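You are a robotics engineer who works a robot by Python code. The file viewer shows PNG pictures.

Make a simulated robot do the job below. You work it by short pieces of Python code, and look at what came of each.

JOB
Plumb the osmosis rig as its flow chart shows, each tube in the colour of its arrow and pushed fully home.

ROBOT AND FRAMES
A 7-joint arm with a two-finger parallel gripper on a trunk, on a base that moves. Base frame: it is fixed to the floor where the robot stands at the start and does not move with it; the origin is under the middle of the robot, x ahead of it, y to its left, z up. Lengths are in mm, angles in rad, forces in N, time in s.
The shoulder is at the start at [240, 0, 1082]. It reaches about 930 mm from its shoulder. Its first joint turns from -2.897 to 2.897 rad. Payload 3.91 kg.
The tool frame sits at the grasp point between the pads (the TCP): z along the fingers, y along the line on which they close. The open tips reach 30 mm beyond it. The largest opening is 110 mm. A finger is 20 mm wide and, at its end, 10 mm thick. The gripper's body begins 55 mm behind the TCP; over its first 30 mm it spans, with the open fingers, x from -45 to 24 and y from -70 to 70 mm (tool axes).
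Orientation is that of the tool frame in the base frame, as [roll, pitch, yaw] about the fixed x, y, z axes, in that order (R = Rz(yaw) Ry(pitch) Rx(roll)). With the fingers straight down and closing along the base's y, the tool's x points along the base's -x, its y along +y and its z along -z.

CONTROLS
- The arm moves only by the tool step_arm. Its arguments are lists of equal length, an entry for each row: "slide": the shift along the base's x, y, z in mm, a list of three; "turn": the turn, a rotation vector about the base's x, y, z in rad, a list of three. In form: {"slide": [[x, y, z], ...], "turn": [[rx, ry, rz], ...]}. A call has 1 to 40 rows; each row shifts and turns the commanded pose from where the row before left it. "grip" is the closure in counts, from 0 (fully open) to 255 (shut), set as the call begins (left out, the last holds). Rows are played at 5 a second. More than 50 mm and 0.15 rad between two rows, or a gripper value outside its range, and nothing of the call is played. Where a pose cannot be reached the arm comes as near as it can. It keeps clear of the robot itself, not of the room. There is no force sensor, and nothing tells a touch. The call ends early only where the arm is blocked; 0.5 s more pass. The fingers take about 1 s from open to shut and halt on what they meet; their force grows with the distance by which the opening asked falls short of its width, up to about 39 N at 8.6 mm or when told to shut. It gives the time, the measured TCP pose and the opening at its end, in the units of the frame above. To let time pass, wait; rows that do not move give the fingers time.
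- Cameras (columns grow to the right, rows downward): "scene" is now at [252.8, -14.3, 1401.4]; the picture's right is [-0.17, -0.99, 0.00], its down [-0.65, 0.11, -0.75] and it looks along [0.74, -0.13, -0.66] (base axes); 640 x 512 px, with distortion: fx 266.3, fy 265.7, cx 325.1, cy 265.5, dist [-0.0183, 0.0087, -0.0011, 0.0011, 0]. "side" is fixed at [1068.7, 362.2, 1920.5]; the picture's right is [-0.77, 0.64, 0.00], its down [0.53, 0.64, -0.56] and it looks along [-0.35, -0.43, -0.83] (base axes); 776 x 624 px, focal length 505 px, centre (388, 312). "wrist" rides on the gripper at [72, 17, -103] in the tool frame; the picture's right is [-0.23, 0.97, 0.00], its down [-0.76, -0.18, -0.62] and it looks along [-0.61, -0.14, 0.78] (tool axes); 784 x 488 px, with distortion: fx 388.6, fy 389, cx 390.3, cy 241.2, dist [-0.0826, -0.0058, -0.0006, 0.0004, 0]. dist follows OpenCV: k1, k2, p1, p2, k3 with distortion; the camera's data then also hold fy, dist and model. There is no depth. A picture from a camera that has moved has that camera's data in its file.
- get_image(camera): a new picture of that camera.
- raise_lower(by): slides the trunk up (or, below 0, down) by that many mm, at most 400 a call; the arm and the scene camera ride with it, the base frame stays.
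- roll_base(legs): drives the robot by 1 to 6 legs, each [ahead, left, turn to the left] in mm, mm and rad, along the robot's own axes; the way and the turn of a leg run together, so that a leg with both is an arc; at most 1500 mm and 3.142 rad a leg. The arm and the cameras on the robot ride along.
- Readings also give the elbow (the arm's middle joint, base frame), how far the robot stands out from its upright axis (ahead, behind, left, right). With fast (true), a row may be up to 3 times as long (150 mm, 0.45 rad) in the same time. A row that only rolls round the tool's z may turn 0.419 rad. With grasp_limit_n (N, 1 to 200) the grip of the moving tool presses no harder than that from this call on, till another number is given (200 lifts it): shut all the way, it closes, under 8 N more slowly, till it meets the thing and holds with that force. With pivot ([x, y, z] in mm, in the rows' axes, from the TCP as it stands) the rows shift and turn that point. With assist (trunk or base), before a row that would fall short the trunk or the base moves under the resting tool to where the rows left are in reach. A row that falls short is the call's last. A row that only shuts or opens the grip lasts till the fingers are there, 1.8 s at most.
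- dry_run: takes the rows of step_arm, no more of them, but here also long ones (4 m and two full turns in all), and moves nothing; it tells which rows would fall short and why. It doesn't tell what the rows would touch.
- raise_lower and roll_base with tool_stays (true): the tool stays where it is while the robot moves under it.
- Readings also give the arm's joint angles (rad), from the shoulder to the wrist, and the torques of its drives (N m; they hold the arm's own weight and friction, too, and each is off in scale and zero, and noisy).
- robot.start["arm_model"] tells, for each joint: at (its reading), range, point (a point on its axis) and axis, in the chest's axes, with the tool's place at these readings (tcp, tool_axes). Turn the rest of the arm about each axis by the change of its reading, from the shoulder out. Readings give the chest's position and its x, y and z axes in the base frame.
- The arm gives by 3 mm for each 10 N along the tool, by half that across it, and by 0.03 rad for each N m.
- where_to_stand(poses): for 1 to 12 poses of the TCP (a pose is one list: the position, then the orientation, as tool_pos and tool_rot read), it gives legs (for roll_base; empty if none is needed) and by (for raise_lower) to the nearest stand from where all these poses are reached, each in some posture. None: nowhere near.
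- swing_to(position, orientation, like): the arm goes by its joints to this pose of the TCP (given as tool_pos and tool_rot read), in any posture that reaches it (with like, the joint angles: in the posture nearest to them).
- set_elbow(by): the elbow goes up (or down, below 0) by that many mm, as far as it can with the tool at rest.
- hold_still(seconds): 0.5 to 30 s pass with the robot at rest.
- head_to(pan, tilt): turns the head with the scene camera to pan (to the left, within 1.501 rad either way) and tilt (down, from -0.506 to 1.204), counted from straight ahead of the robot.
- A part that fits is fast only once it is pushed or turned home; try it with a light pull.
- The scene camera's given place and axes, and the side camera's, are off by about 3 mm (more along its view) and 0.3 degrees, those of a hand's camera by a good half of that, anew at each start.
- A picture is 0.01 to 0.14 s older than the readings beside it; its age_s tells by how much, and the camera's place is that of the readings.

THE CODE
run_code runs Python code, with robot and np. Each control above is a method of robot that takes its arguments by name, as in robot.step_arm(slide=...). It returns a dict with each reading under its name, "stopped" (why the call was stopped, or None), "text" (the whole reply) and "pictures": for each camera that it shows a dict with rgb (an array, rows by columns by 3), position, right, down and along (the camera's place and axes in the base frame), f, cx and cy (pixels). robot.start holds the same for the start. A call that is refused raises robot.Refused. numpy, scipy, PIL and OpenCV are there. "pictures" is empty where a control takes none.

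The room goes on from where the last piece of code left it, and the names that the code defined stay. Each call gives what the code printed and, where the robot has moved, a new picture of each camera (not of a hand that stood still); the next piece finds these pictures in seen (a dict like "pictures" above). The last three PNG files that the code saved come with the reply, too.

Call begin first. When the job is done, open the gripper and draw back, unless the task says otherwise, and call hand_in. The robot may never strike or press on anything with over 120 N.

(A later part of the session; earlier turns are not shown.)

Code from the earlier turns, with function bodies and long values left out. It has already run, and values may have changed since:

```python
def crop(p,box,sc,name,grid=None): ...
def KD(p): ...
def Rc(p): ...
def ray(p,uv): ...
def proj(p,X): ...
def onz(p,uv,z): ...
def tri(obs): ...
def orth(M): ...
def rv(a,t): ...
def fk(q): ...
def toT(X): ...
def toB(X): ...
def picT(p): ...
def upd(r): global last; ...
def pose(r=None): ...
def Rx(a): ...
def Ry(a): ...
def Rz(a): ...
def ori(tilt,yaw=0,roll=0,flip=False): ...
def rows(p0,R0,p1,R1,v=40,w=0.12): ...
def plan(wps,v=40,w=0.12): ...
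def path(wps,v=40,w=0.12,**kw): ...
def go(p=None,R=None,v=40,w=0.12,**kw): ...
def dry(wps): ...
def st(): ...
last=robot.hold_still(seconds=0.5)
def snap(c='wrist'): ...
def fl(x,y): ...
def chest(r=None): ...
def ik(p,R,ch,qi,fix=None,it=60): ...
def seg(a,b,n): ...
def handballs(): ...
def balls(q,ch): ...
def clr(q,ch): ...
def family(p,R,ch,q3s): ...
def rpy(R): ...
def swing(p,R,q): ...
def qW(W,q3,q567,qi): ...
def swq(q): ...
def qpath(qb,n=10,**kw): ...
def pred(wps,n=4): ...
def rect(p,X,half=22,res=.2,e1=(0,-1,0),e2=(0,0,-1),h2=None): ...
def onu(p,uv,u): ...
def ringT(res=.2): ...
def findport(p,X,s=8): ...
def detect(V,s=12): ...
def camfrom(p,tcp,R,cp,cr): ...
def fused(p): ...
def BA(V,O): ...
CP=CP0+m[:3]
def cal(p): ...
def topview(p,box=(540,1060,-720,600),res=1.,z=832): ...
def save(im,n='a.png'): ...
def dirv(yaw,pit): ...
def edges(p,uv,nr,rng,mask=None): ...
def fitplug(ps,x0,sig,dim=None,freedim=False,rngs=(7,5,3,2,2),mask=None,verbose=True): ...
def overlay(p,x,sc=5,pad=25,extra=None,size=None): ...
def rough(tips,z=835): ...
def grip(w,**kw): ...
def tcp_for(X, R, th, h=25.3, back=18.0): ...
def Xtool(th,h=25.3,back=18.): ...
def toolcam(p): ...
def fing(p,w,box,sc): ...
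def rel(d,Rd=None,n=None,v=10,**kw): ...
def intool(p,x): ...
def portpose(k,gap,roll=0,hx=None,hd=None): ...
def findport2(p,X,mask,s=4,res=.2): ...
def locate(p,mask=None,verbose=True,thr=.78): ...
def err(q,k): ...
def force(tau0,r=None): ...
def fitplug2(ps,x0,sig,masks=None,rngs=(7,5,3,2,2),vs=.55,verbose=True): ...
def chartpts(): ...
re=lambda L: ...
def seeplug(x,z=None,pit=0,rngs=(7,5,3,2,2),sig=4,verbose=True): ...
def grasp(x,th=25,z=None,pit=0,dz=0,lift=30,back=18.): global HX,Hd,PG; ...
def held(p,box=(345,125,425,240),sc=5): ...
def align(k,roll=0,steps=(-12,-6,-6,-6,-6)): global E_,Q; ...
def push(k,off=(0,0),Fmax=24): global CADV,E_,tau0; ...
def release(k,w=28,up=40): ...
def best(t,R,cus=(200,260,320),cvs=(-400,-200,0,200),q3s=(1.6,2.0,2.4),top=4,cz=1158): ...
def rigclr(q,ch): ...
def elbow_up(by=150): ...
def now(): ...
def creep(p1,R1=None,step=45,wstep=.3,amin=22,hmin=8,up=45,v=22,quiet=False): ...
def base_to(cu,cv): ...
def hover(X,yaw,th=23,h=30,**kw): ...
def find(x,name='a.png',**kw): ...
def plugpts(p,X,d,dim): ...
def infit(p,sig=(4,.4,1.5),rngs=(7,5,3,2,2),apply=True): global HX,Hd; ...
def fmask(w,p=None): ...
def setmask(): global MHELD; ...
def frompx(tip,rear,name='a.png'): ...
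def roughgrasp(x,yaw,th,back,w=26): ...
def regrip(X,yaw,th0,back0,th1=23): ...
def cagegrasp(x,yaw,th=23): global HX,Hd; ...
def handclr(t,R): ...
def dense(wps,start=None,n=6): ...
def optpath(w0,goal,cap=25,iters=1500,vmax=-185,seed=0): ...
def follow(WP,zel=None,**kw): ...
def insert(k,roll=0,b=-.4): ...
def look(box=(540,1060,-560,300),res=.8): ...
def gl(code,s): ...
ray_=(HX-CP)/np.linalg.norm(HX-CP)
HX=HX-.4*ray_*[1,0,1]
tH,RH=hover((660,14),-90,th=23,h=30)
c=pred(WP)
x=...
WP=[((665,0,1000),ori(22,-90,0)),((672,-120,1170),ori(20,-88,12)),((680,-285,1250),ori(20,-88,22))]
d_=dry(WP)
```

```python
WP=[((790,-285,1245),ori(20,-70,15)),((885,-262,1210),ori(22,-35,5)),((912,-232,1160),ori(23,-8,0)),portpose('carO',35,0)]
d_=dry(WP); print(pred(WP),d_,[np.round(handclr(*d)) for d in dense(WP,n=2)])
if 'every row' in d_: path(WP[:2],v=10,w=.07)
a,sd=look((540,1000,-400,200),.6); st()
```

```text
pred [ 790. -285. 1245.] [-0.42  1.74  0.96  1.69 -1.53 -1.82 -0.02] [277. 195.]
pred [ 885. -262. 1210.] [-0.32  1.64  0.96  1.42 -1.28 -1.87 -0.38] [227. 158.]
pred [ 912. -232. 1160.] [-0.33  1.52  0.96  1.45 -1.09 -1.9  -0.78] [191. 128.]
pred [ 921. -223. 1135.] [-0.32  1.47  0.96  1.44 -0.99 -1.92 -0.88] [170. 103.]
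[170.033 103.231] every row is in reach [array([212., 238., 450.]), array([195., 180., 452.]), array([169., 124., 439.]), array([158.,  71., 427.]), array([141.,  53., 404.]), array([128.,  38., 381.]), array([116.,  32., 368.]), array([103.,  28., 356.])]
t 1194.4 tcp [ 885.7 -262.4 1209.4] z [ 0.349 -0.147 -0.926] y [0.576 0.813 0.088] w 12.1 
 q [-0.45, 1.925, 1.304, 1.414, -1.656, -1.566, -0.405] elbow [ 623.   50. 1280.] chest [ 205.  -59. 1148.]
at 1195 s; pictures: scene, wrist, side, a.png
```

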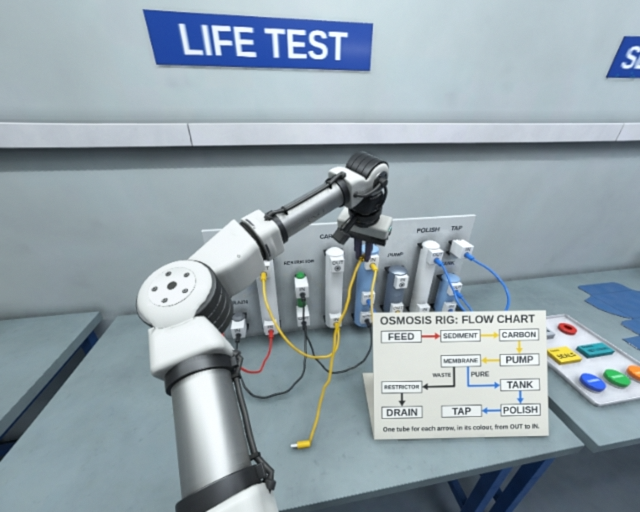

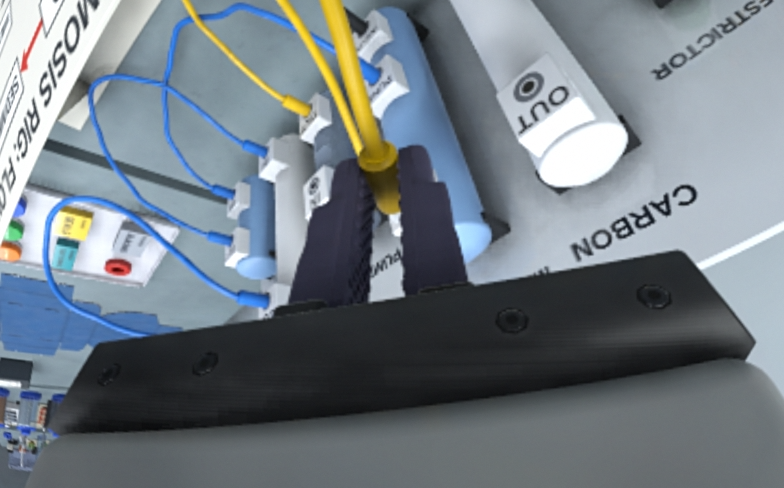

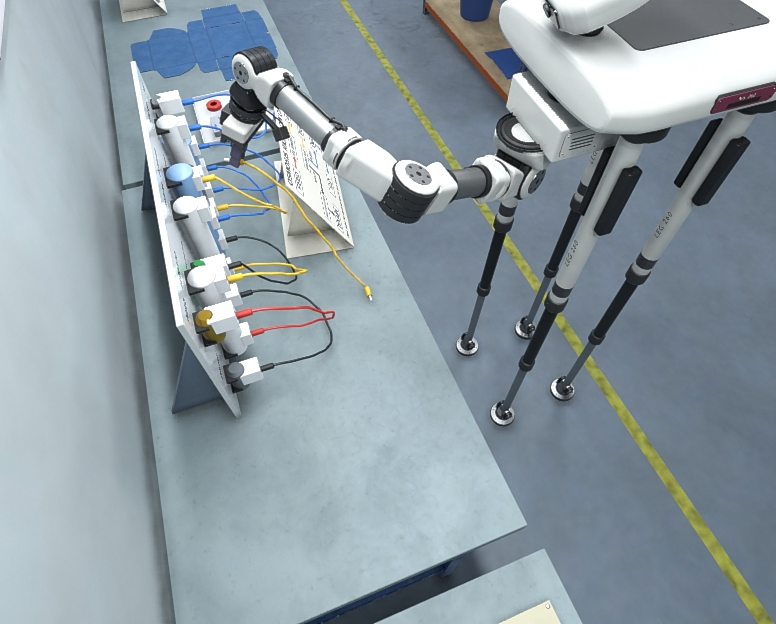

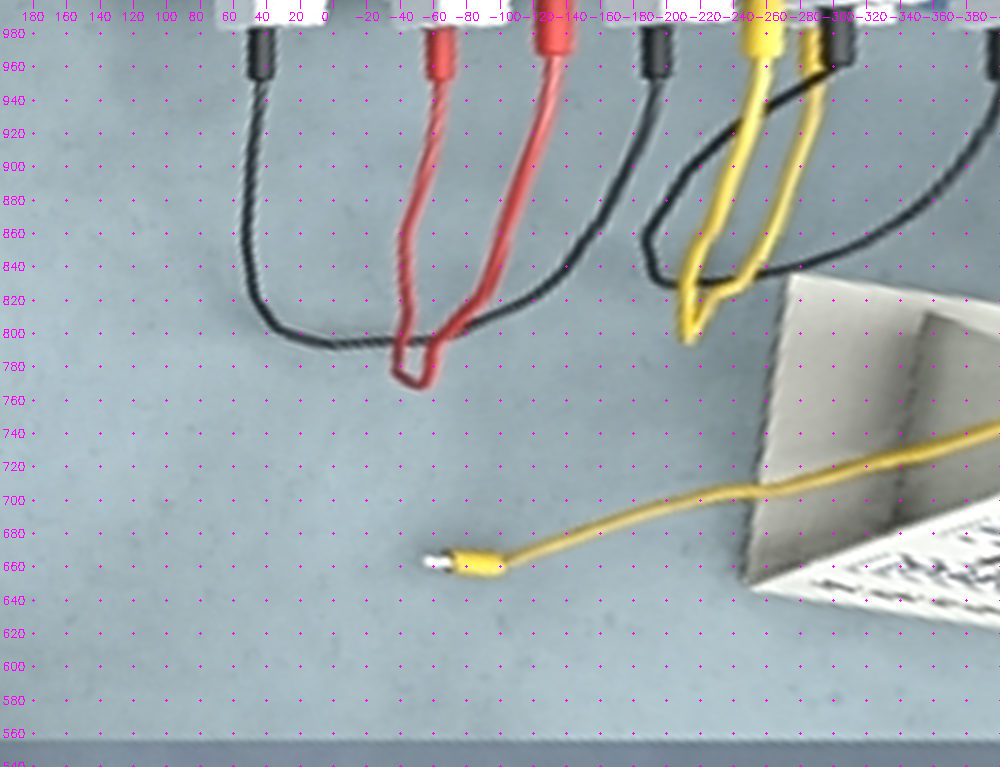

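```python
path([((918,-235,1170),ori(23,-15,0)),portpose('carO',32,0)],v=8,w=.07)
a,sd=look((540,1000,-400,200),.6); st(); print(now())
q=locate(cal(snap()),verbose=True); print(err(q,'carO')); infit(q,apply=False); save(held(q),'h.png')
```

```text
t 1197.5 tcp [ 922.9 -225.6 1136.9] z [ 0.394 -0.001 -0.919] y [ 0.     1.    -0.001] w 12.1 
 q [-0.471, 1.869, 1.45, 1.436, -1.511, -1.506, -1.005] elbow [ 627.   59. 1260.] chest [ 206.  -59. 1151.]
[190.079 104.695 112.704]
 loc [('pumI', np.float64(0.93), np.float64(1.0), [-0.3, -0.8])] corr [ 0.3 -0.1  0.4 -0.3 -0.2  0.2] res 0.1
(array([-18.141,  -2.153,   2.828]), array([0.004, 0.173]))
infit slide,lift,pitch,y [-0.89 -0.03 -1.13 -0.07] n [10, 6, 5, 2, 4] med 0.39
at 1198 s; pictures: scene, wrist, side, a.png, h.png
```

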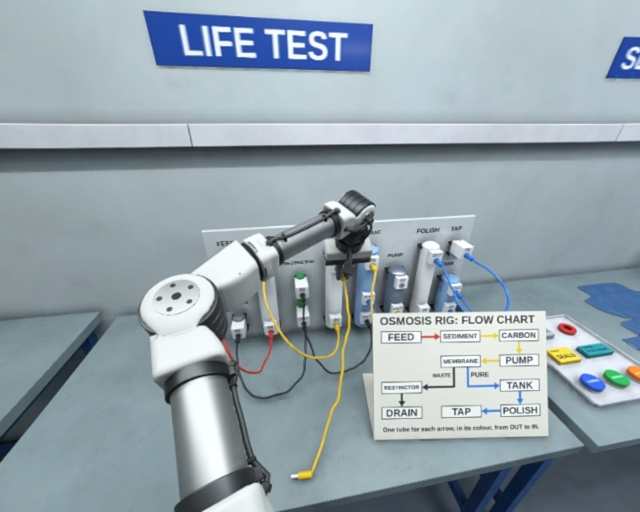

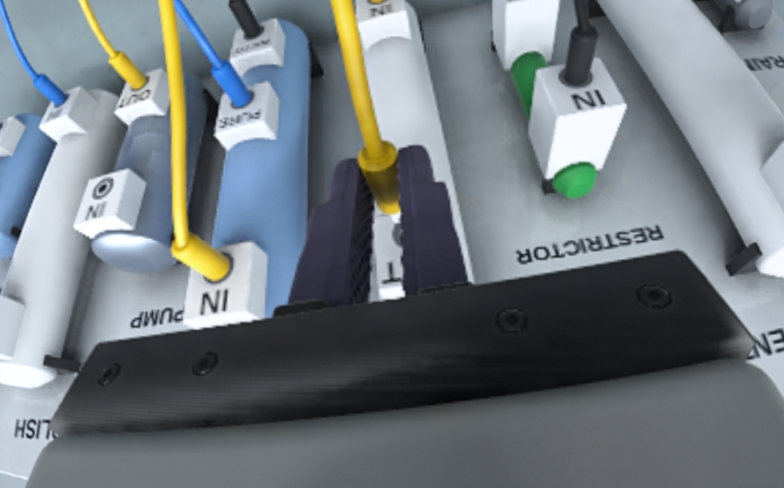

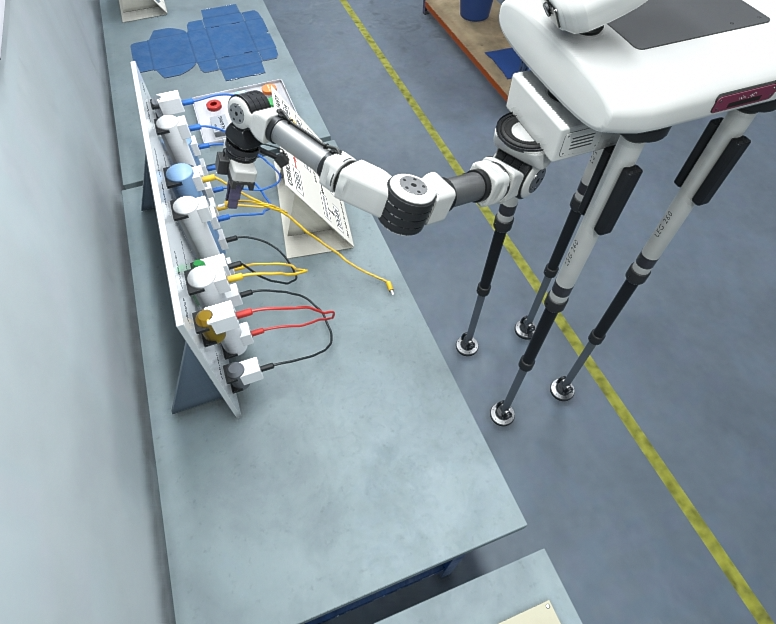

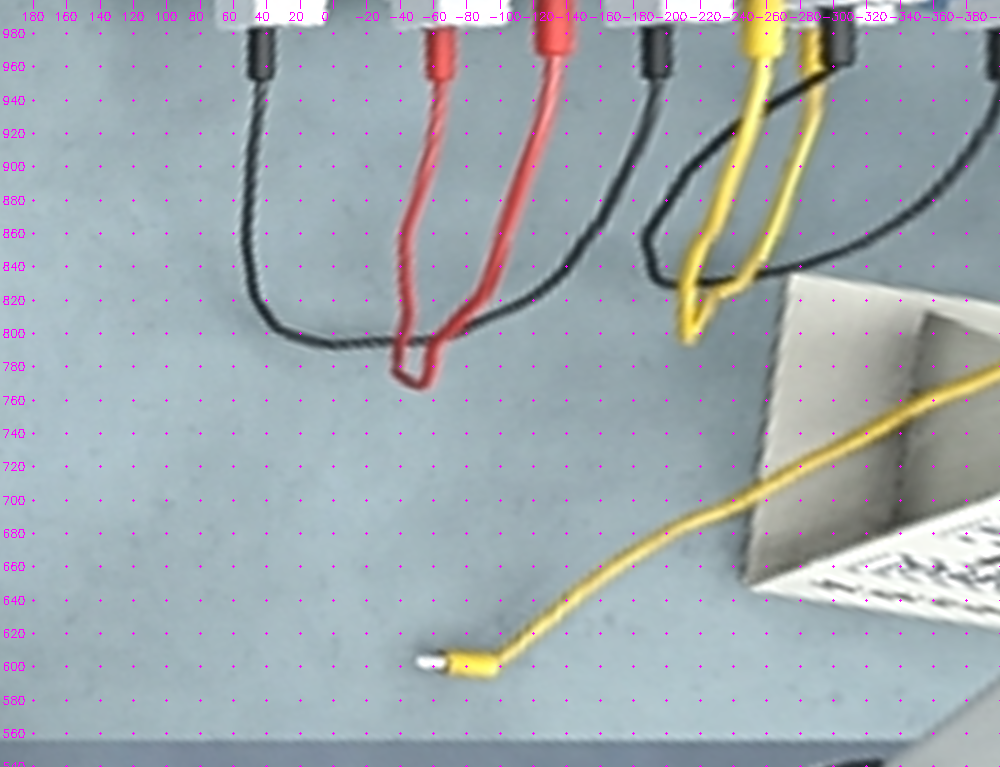

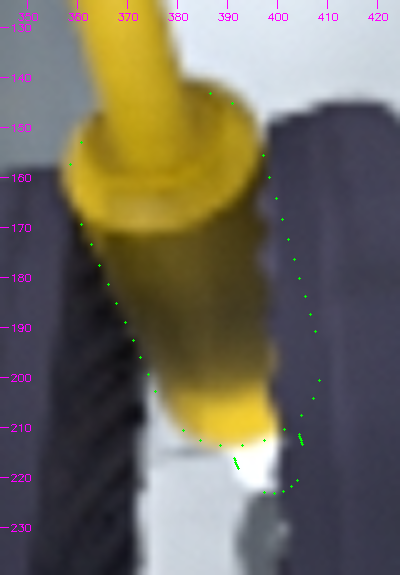

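```python
ray_=(HX-CP)/np.linalg.norm(HX-CP); HX=HX-.2*ray_*[1,0,1]
print(insert('carO',0)); st()
```

```text
e [-11.97   0.34  -1.49] [ 0.55 -0.36]
 loc [('carO', np.float64(0.99), np.float64(0.3), [-0.2, 1.2]), ('pumI', np.float64(0.94), np.float64(1.0), [1.0, 1.5])] corr [-0.8  0.3 -0.6 -0.4  0.2 -0.1] res 0.4
  e [-4.6   0.04  0.25] [-0.05  0.21]
[191.437 106.311  99.559]
  cmd 5.0 e [ 4.6 -0.2 -0.3] [-0.1  0.2] F [ 1.6 -0.2  0.1] w 12.1
  cmd 14.0 e [10.3  0.4  0.1] [ 0.1 -0.3] F [ 8.3 -1.9  0.7] w 12.1
  cmd 21.0 e [16.1  0.2  0.1] [-0.  -0.6] F [13.6 -2.6  1.3] w 12.1
  cmd 24.0 e [15.9  0.2  0.3] [ 0.  -0.9] F [24.  -5.6 -0.2] w 12.1
depth 15.948509813998898
  cmd 13.4 e [15.9  0.5  0.2] [-0.1  0.6] F [-5.3  2.2  0.4] w 12.1
  cmd 15.9 e [15.9  0.2  0. ] [-0.1  0.3] F [-0.   0.6 -0.5] w 12.1
OK
[224.439 136.619 101.287]
True
t 1208.6 tcp [ 937.3 -222.5 1170.3] z [ 0.397 -0.003 -0.918] y [ 0.001  1.    -0.003] w 28.4 
 q [-0.429, 1.902, 1.421, 1.319, -1.532, -1.548, -0.929] elbow [ 627.   46. 1271.] chest [ 205.  -59. 1148.]
at 1209 s; pictures: scene, wrist, side, al.png, p.png, r.png
```

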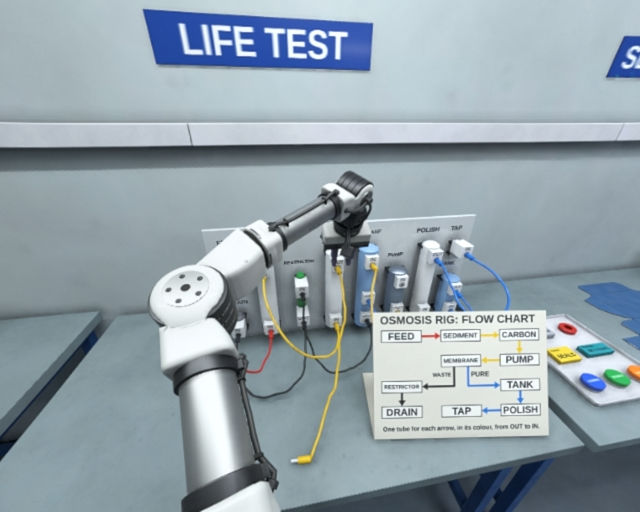

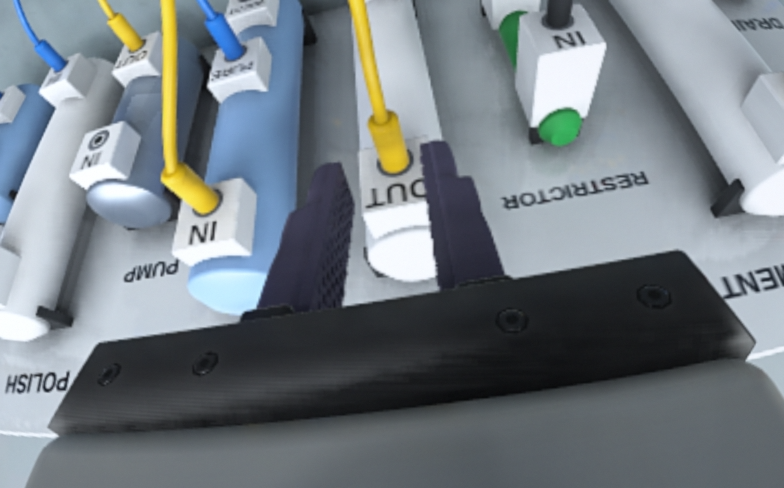

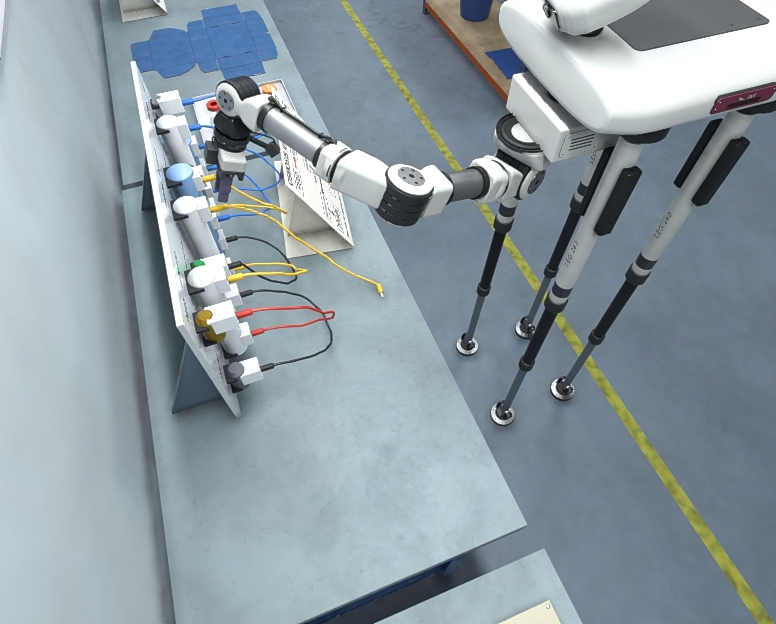

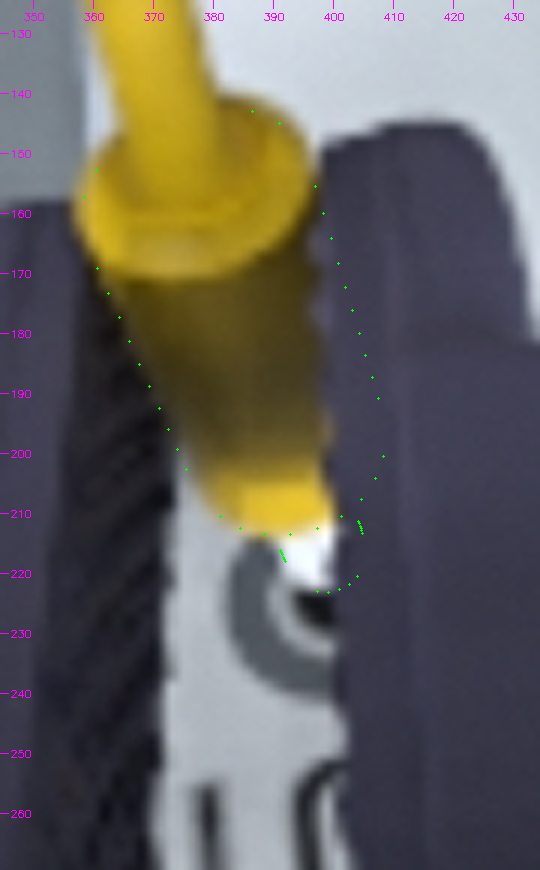

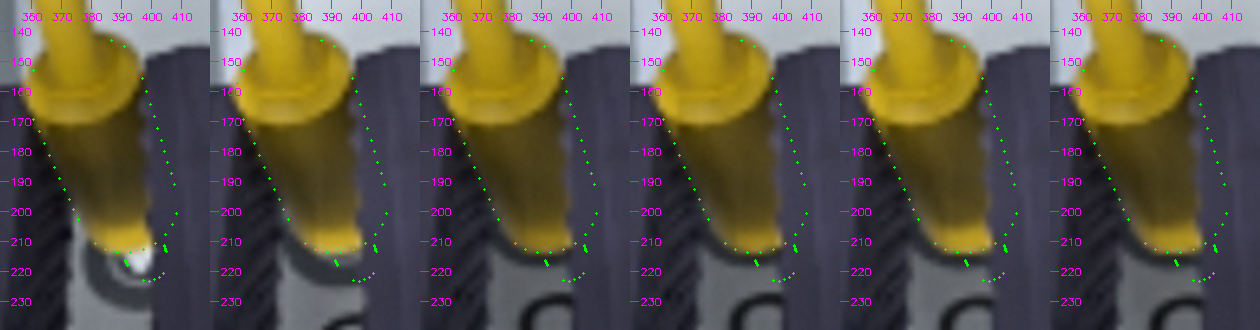

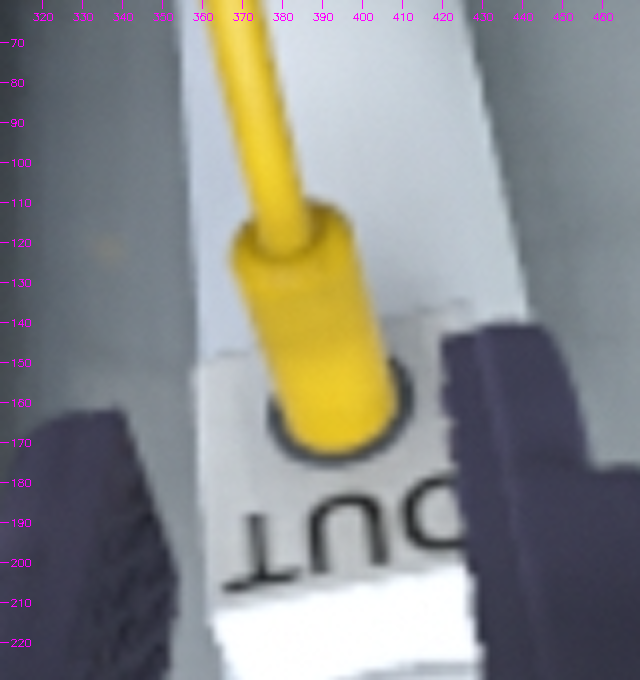

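```python
path([((880,-215,1225),ori(22,10,0)),((790,-120,1240),ori(22,35,0))],v=25)
a,sd=look((560,800,-260,40),.3); st()
tH,RH=hover((632,-72),88,th=23,h=0); print(handclr(tH,RH))
best(tH,RH,cus=(70,120),cvs=(-200,-120,-40),q3s=(1.8,),top=12)
```

```text
t 1211.0 tcp [ 790.8 -119.2 1241.8] z [ 0.31   0.214 -0.926] y [-0.574  0.819 -0.002] w 28.4 
 q [-0.773, 2.019, 1.175, 1.737, -1.7, -1.892, -1.639] elbow [ 558.  136. 1315.] chest [ 205.  -59. 1148.]
(np.float64(70.91880770859441), np.float64(282.10914087225194), np.float64(73.21342493461862))
    [97. 71.] 70 -120 [-0.83  1.47  1.8   1.9  -1.2  -1.74 -2.63]
    [97. 71.] 70 -200 [-1.01  1.46  1.8   1.91 -1.14 -1.71 -2.47]
    [97. 71.] 120 -40 [-0.69  1.44  1.8   2.01 -1.25 -1.81 -2.88]
    [97. 71.] 120 -120 [-0.91  1.41  1.8   2.07 -1.16 -1.81 -2.71]
    [97. 71.] 70 -40 [-0.63  1.48  1.8   1.84 -1.27 -1.75 -2.77]
    [97. 71.] 120 -200 [-1.12  1.41  1.8   2.08 -1.09 -1.78 -2.52]
at 1211 s; pictures: scene, wrist, side, a.png
```

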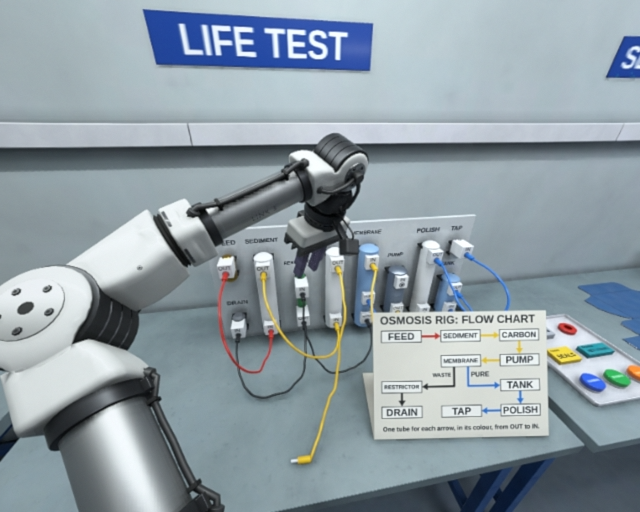

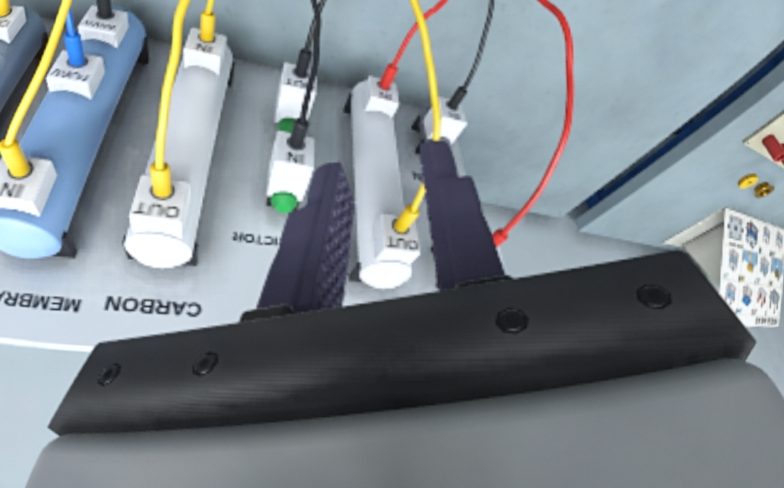

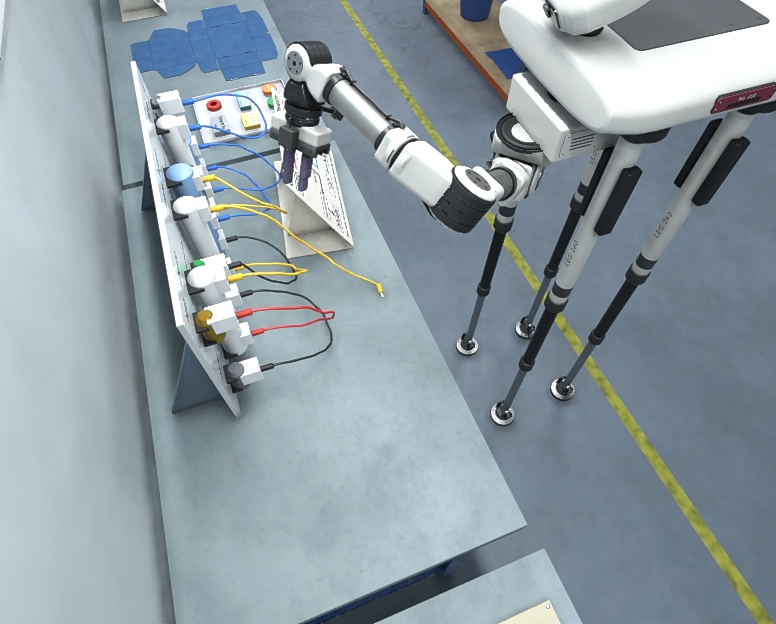

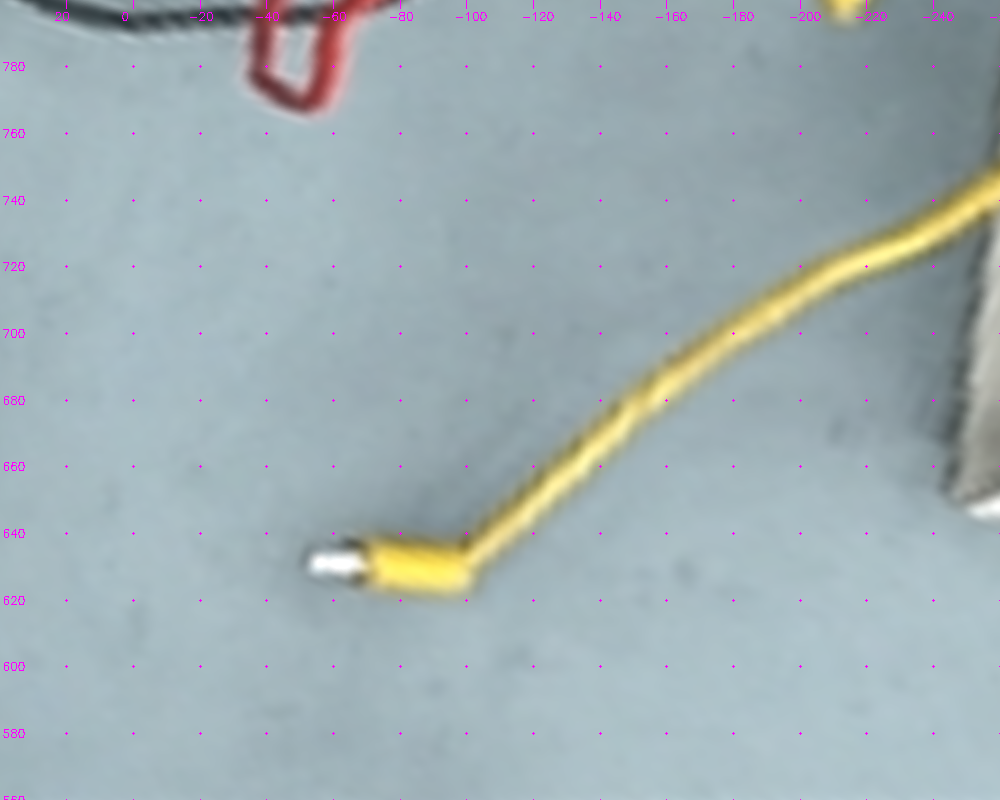

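```python
base_to(120,-120)
tH,RH=hover((634,-68),87,th=23,h=30)
WP=[((635,-95,1080),ori(22,65)),(tH+[0,0,50],RH),(tH,RH)]
c=pred(WP); d_=dry(WP); print(d_)
if c is not None and c.min()>35 and 'every row' in d_:
    grip(22); path(WP[:2],v=25); print(now()); creep(tH,RH,up=0,v=12)
    x=find((634,-68,87)); print(x); st()
    a,sd=look((560,800,-260,40),.3)
```

```text
t 1212.6 tcp [ 707.4 -177.8 1240.5] z [ 0.301  0.22  -0.928] y [-0.576  0.818  0.007] w 28.4 
 q [-0.77, 2.023, 1.178, 1.733, -1.702, -1.897, -1.635] elbow [ 476.   72. 1318.] chest [ 123. -118. 1148.]
pred [ 635.  -95. 1080.] [-1.    1.72  1.3   2.16 -1.55 -1.97 -2.27] [233. 157.]
pred [633. -94. 932.] [-0.95  1.55  1.63  2.13 -1.35 -1.89 -2.7 ] [134. 110.]
pred [633. -94. 882.] [-0.96  1.35  1.66  2.11 -1.15 -1.97 -2.65] [112.  87.]
every row is in reach
[135.023 110.047 275.25 ]
   [631. -94. 907.] [123.  98. 276.] [-0.906, 1.724, 1.803, 2.122, -1.424, -1.66, -2.744]
   [634. -95. 883.] [111.  85. 274.] [-0.892, 1.686, 1.848, 2.103, -1.374, -1.642, -2.752]
fit [633.42 -66.35 827.2   98.53   0.  ] +- [0.2 0.3 0.  0.6 0. ] med px 0.95
[633.42  -66.347 827.2    98.535   0.   ]
t 1219.3 tcp [633.8 -95.1 883. ] z [ 0.018  0.391 -0.92 ] y [-0.999  0.051  0.001] w 22.5 
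 q [-0.892, 1.686, 1.848, 2.105, -1.374, -1.642, -2.752] elbow [ 477.  134. 1180.] chest [ 122. -118. 1148.]
at 1219 s; pictures: scene, wrist, side, a.png
```

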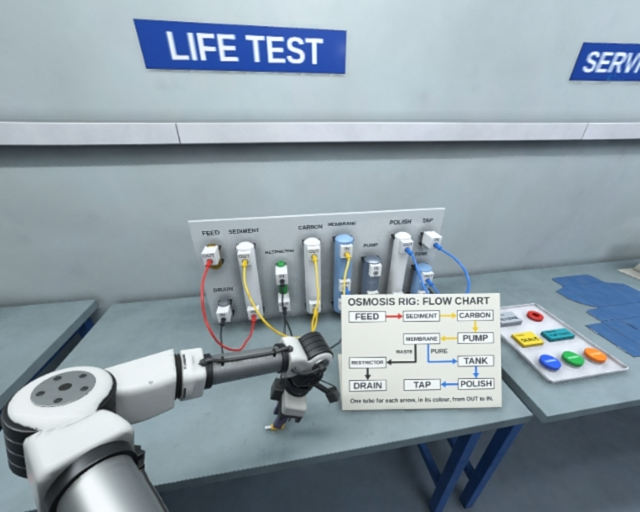

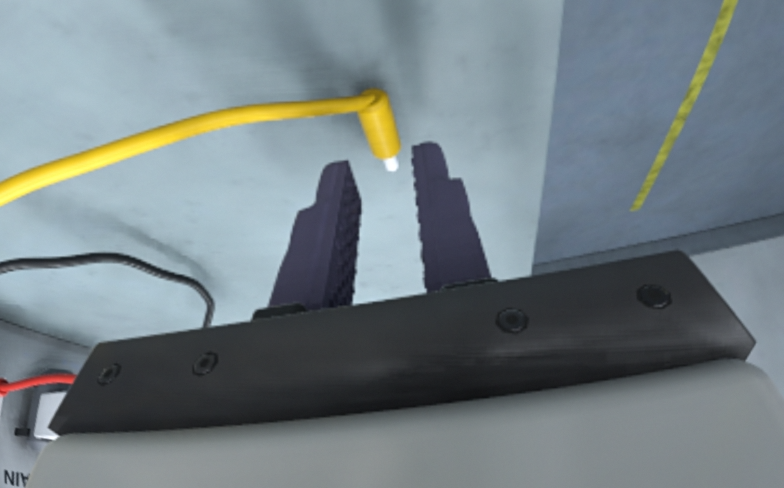

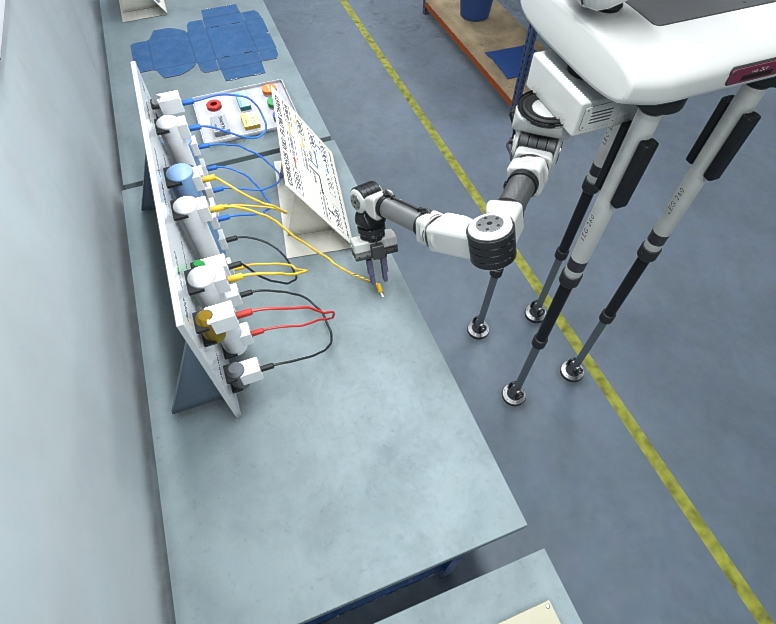

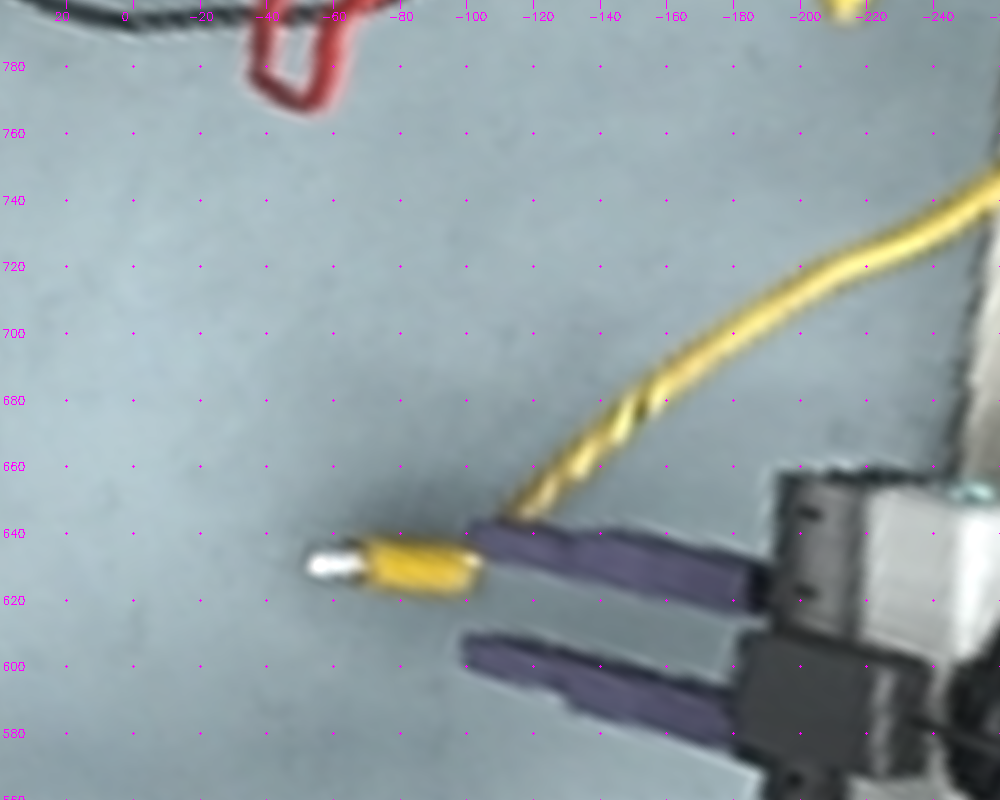

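```python
x=frompx((391.5,165),(374,100),'b.png'); print(x)
```

```text
fit [636.72 -65.89 827.2   86.79  -0.  ] +- [0.1 0.2 0.  0.3 0. ] med px 0.2
[636.716 -65.891 827.2    86.788  -0.   ]
at 1220 s; pictures: scene, wrist, side, b.png
```

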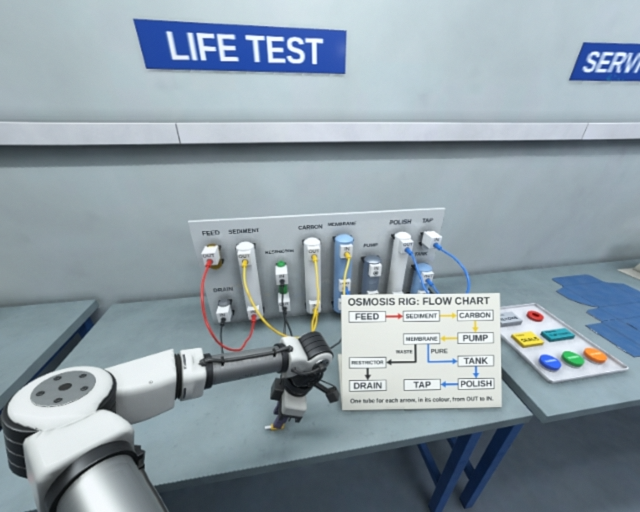

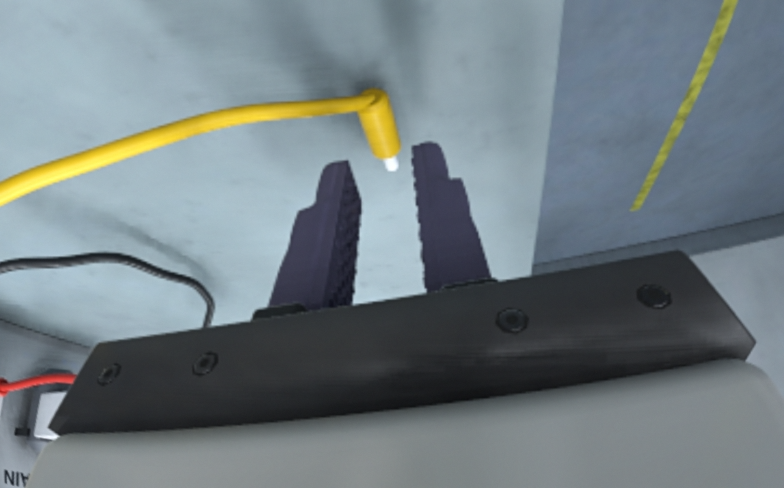

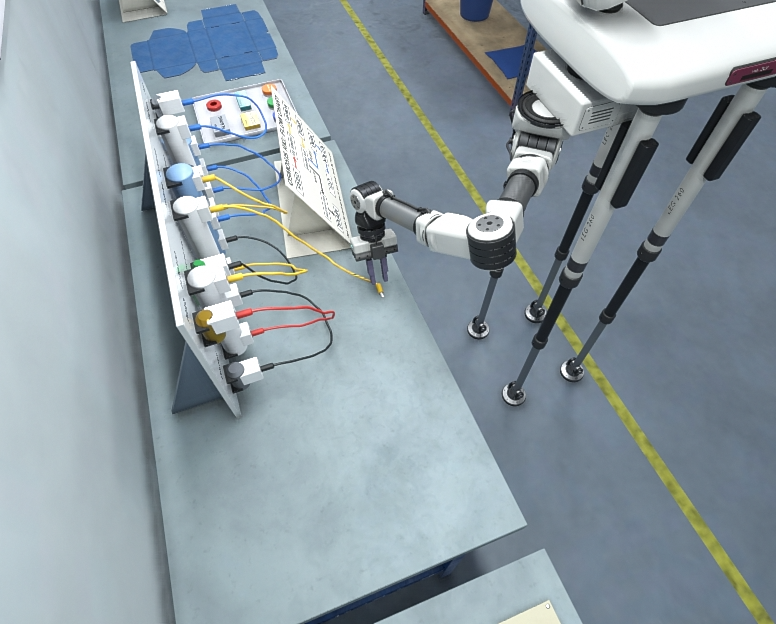

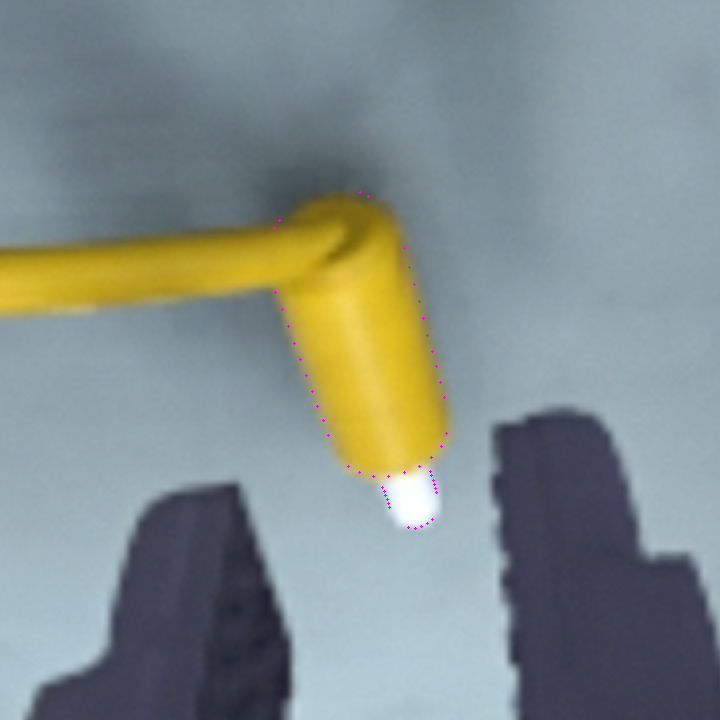

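```python
p=cal(snap()); a,sd=look((560,800,-260,40),.3)
cur=np.array([(632,-100),(642,-111),(652,-121),(661,-132),(672,-145),(683,-158),(700,-180),(714,-203),(727,-232)],float)
cur=np.vstack([np.linspace(cur[i],cur[i+1],8,endpoint=False) for i in range(len(cur)-1)])+[4.5,4]
S_=proj(sd,np.c_[cur,np.full(len(cur),827.)])
for uv in [(360,103),(340,105.5),(320,107.5),(280,111),(240,115),(200,124),(140,142),(70,168),(5,193)]:
    L=[(np.abs(np.concatenate(e)).sum(),X) for X,e in (tri([(p,uv),(sd,s)]) for s in S_)]
    e,X=min(L,key=lambda l:l[0]); d=X-x[:3]; print(uv,X.round(),round(e,1),'back',round(-d@dirv(x[3],0),1),'side',round(d@dirv(x[3]-90,0),1),'rear edge of finger at',round(28.9+(X[2]-827)*.424,1))
```

```text
(360, 103) [639. -97. 830.] 0.9 back 30.5 side 4.4 rear edge of finger at 30.1
(340, 105.5) [ 646. -100.  833.] 1.0 back 33.7 side 10.9 rear edge of finger at 31.4
(320, 107.5) [ 652. -104.  836.] 0.3 back 37.6 side 17.8 rear edge of finger at 32.6
(280, 111) [ 664. -112.  841.] 0.8 back 44.7 side 30.1 rear edge of finger at 34.9
(240, 115) [ 675. -120.  847.] 0.2 back 51.7 side 41.3 rear edge of finger at 37.2
(200, 124) [ 686. -126.  853.] 0.7 back 57.4 side 52.2 rear edge of finger at 39.9
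(140, 142) [ 700. -134.  863.] 2.3 back 64.7 side 67.1 rear edge of finger at 44.0
(70, 168) [ 715. -142.  874.] 1.4 back 71.7 side 82.0 rear edge of finger at 48.8
(5, 193) [ 726. -150.  885.] 2.6 back 79.3 side 94.3 rear edge of finger at 53.3
at 1220 s; pictures: a.png
```

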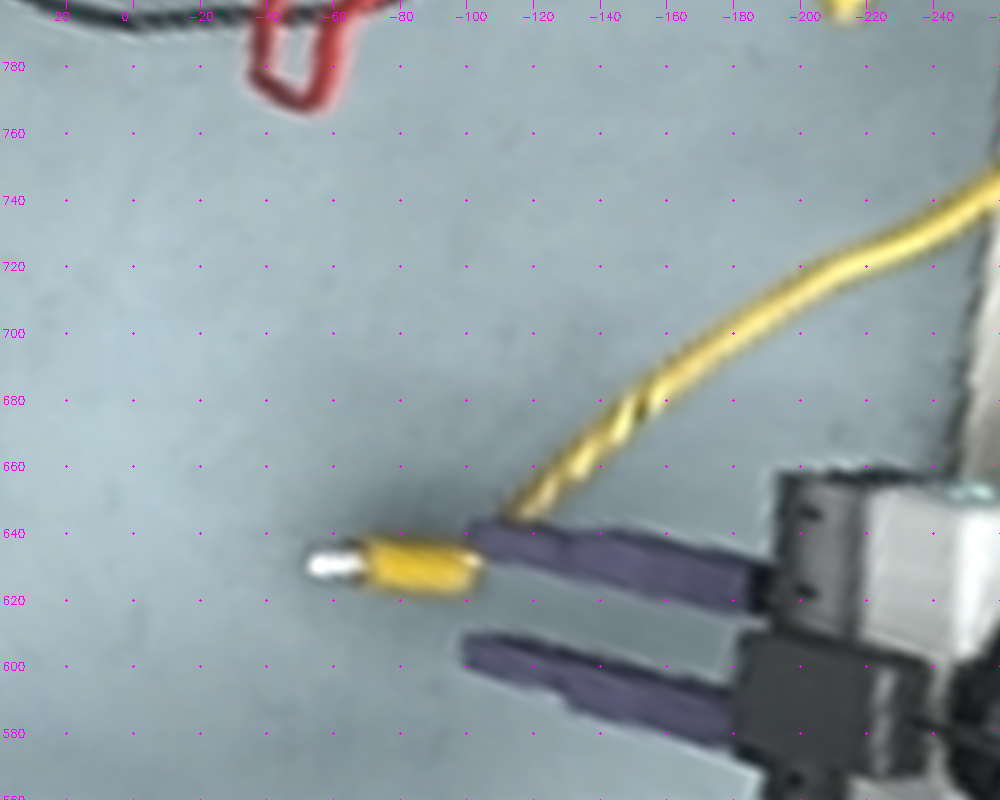

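```python
grasp(x,th=23,dz=-.3,lift=15,back=16); setmask(); print(HX); st()
for roll in (0,10): print(roll,[np.round(handclr(*portpose('pumI',g_,roll)),0) for g_ in (45,35,27,15,0)])
best(*portpose('pumI',30,0),cus=(290,),cvs=(-200,-120,-40),q3s=(1.4,1.8),top=12)
```

```text
fit [636.72 -65.89 827.2   86.83  -0.  ] +- [0.1 0.2 0.  0.3 0. ] med px 0.22
fit [636.62 -65.55 827.2   86.42   0.  ] +- [0.1 0.2 0.  0.3 0. ] med px 0.29
fit [636.42 -65.08 827.2   86.64  -0.  ] +- [0.1 0.2 0.  0.3 0. ] med px 0.17
in tool [-12.33    0.3    32.349] [-0.921  0.002  0.388] tcp [635.292 -88.984 852.221]
width 11.6
[-12.33    0.     32.349]
t 1223.2 tcp [633.7 -89.3 867.8] z [ 0.023  0.389 -0.921] y [-0.998  0.06   0.001] w 11.6 
 q [-0.89, 1.676, 1.892, 2.093, -1.342, -1.607, -2.744] elbow [ 479.  134. 1175.] chest [ 122. -117. 1149.]
0 [array([ 18.,  37., 276.]), array([ 25.,  27., 276.]), array([ 31.,  19., 276.]), array([ 41.,   7., 276.]), array([ 54.,  -8., 276.])]
10 [array([ 21.,  37., 266.]), array([ 28.,  27., 266.]), array([ 34.,  19., 266.]), array([ 44.,   7., 266.]), array([ 57.,  -8., 266.])]
    [118.  29.] 290 -40 [ 0.06  1.92  1.8   1.33 -1.58 -1.36 -1.39]
    [118.  29.] 290 -120 [-0.16  2.    1.8   1.55 -1.61 -1.28 -1.4 ]
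    [118.  29.] 290 -200 [-0.38  2.08  1.8   1.72 -1.65 -1.18 -1.35]
    [79. 29.] 290 -200 [-0.39  1.63  1.4   1.72 -1.26 -1.63 -1.3 ]
    [77. 29.] 290 -120 [-0.18  1.62  1.4   1.55 -1.22 -1.66 -1.34]
    [76. 29.] 290 -40 [ 0.05  1.62  1.4   1.33 -1.18 -1.66 -1.33]
at 1223 s; pictures: scene, wrist, side, g.png
```

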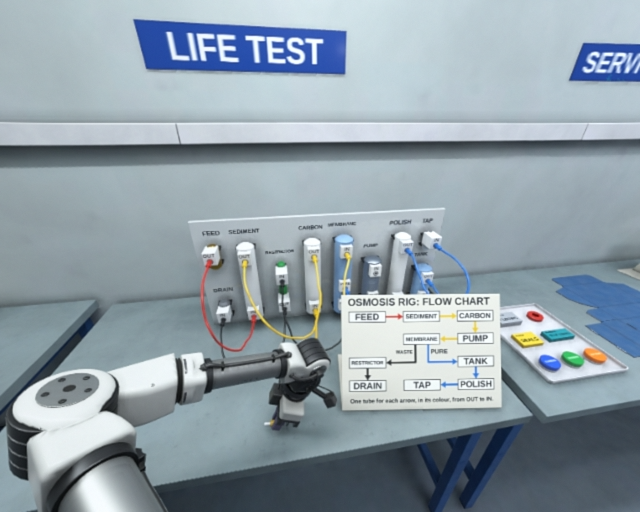

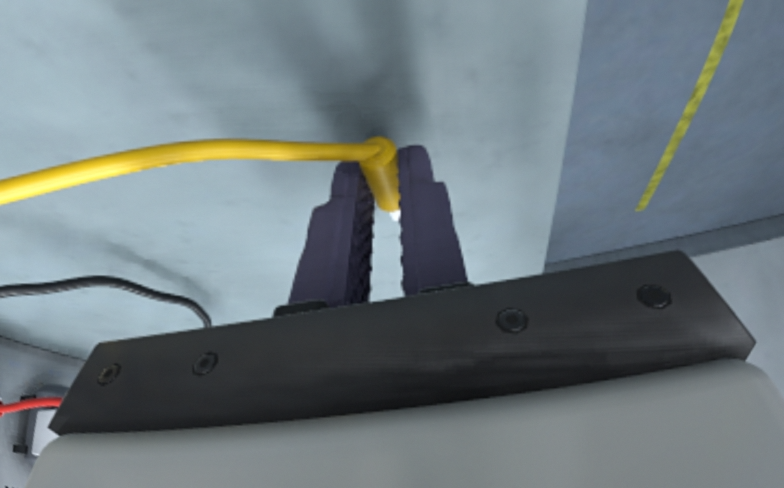

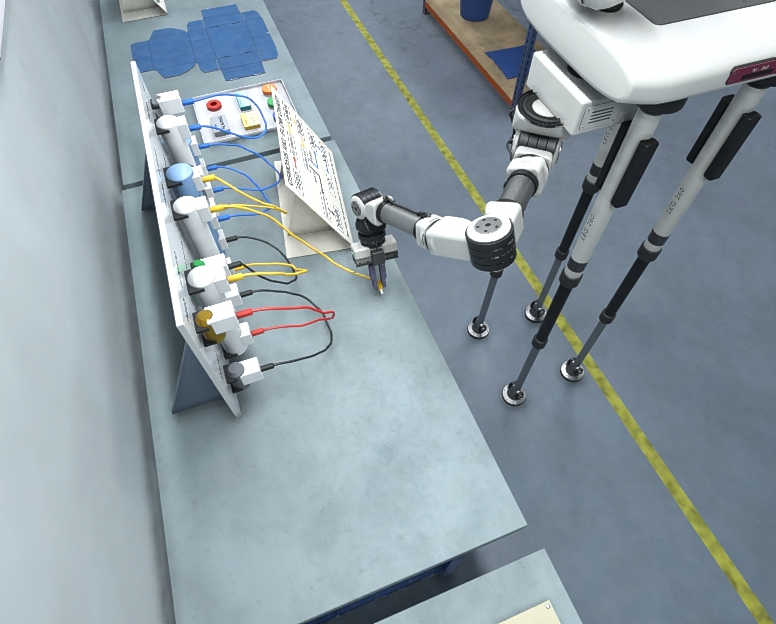

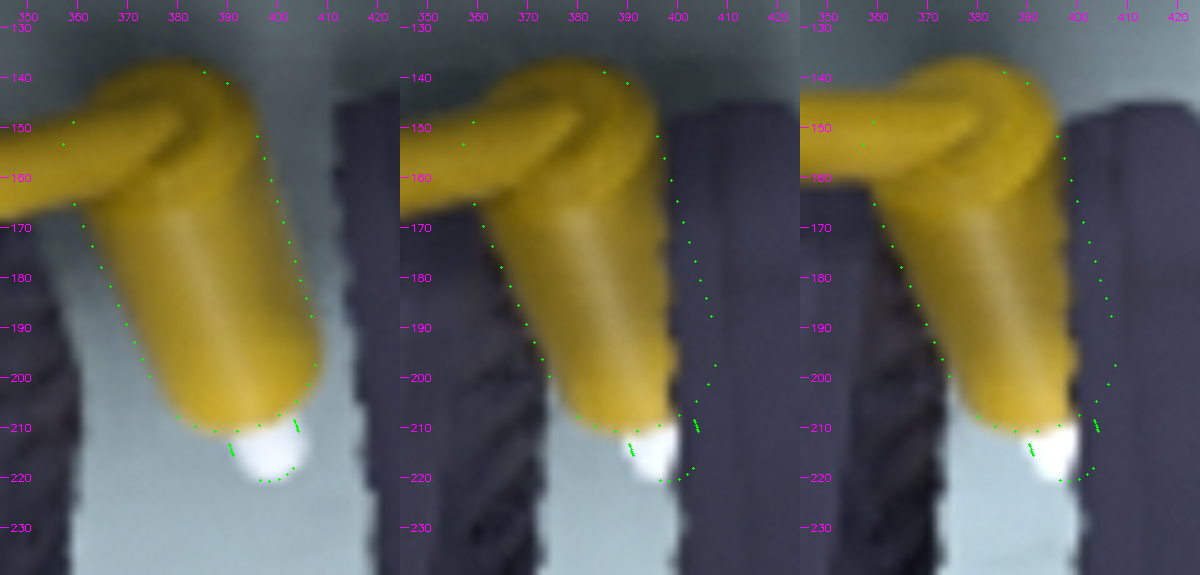

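```python
ok=follow([((680,-95,950),ori(22,72,0)),((742,-110,1150),ori(35,30,0))],quiet=True)
if ok: base_to(290,-150)
a,sd=look((560,1060,-520,100),.6); st(); print(now())
WP=[((920,-260,1165),ori(45,0,0)),((920,-400,1160),ori(42,-10,0)),((922,-433,1105),ori(27,0,0)),portpose('pumI',30,0)]
print(pred(WP),[np.round(handclr(*d)) for d in dense(WP,n=3)])
```

```text
t 1233.5 tcp [ 912.3 -142.1 1150.1] z [ 0.499  0.287 -0.818] y [-0.5    0.866 -0.001] w 12.3 
 q [-0.96, 1.92, 1.33, 1.979, -1.372, -1.651, -1.564] elbow [ 614.   99. 1277.] chest [ 291. -150. 1147.]
t 1233.5 tcp [ 912.3 -142.1 1150.1] z [ 0.499  0.287 -0.818] y [-0.5    0.866 -0.001] w 12.3 
 q [-0.96, 1.92, 1.33, 1.979, -1.372, -1.651, -1.564] elbow [ 614.   99. 1277.] chest [ 291. -150. 1147.]
[183.048 104.049 113.54 ]
pred [ 920. -260. 1165.] [-0.85  1.94  1.33  2.06 -1.25 -1.38 -1.34] [168.  75.]
pred [ 920. -400. 1160.] [-0.48  1.84  1.33  1.88 -1.2  -1.49 -1.27] [166.  72.]
pred [ 922. -433. 1105.] [-0.27  1.7   1.33  1.65 -1.25 -1.71 -1.34] [107.  56.]
pred [ 929. -433. 1055.] [-0.26  1.58  1.33  1.62 -1.2  -1.72 -1.31] [63. 28.]
[63.135 28.333] [array([ 92.,  34., 347.]), array([ 82.,  28., 345.]), array([ 75.,  25., 343.]), array([ 72.,  25., 344.]), array([ 73.,  25., 344.]), array([ 74.,  26., 345.]), array([ 67.,  26., 337.]), array([ 61.,  26., 329.]), array([ 56.,  27., 321.]), array([ 45.,  26., 308.]), array([ 35.,  24., 292.]), array([ 29.,  22., 276.])]
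at 1234 s; pictures: scene, wrist, side, a.png
```

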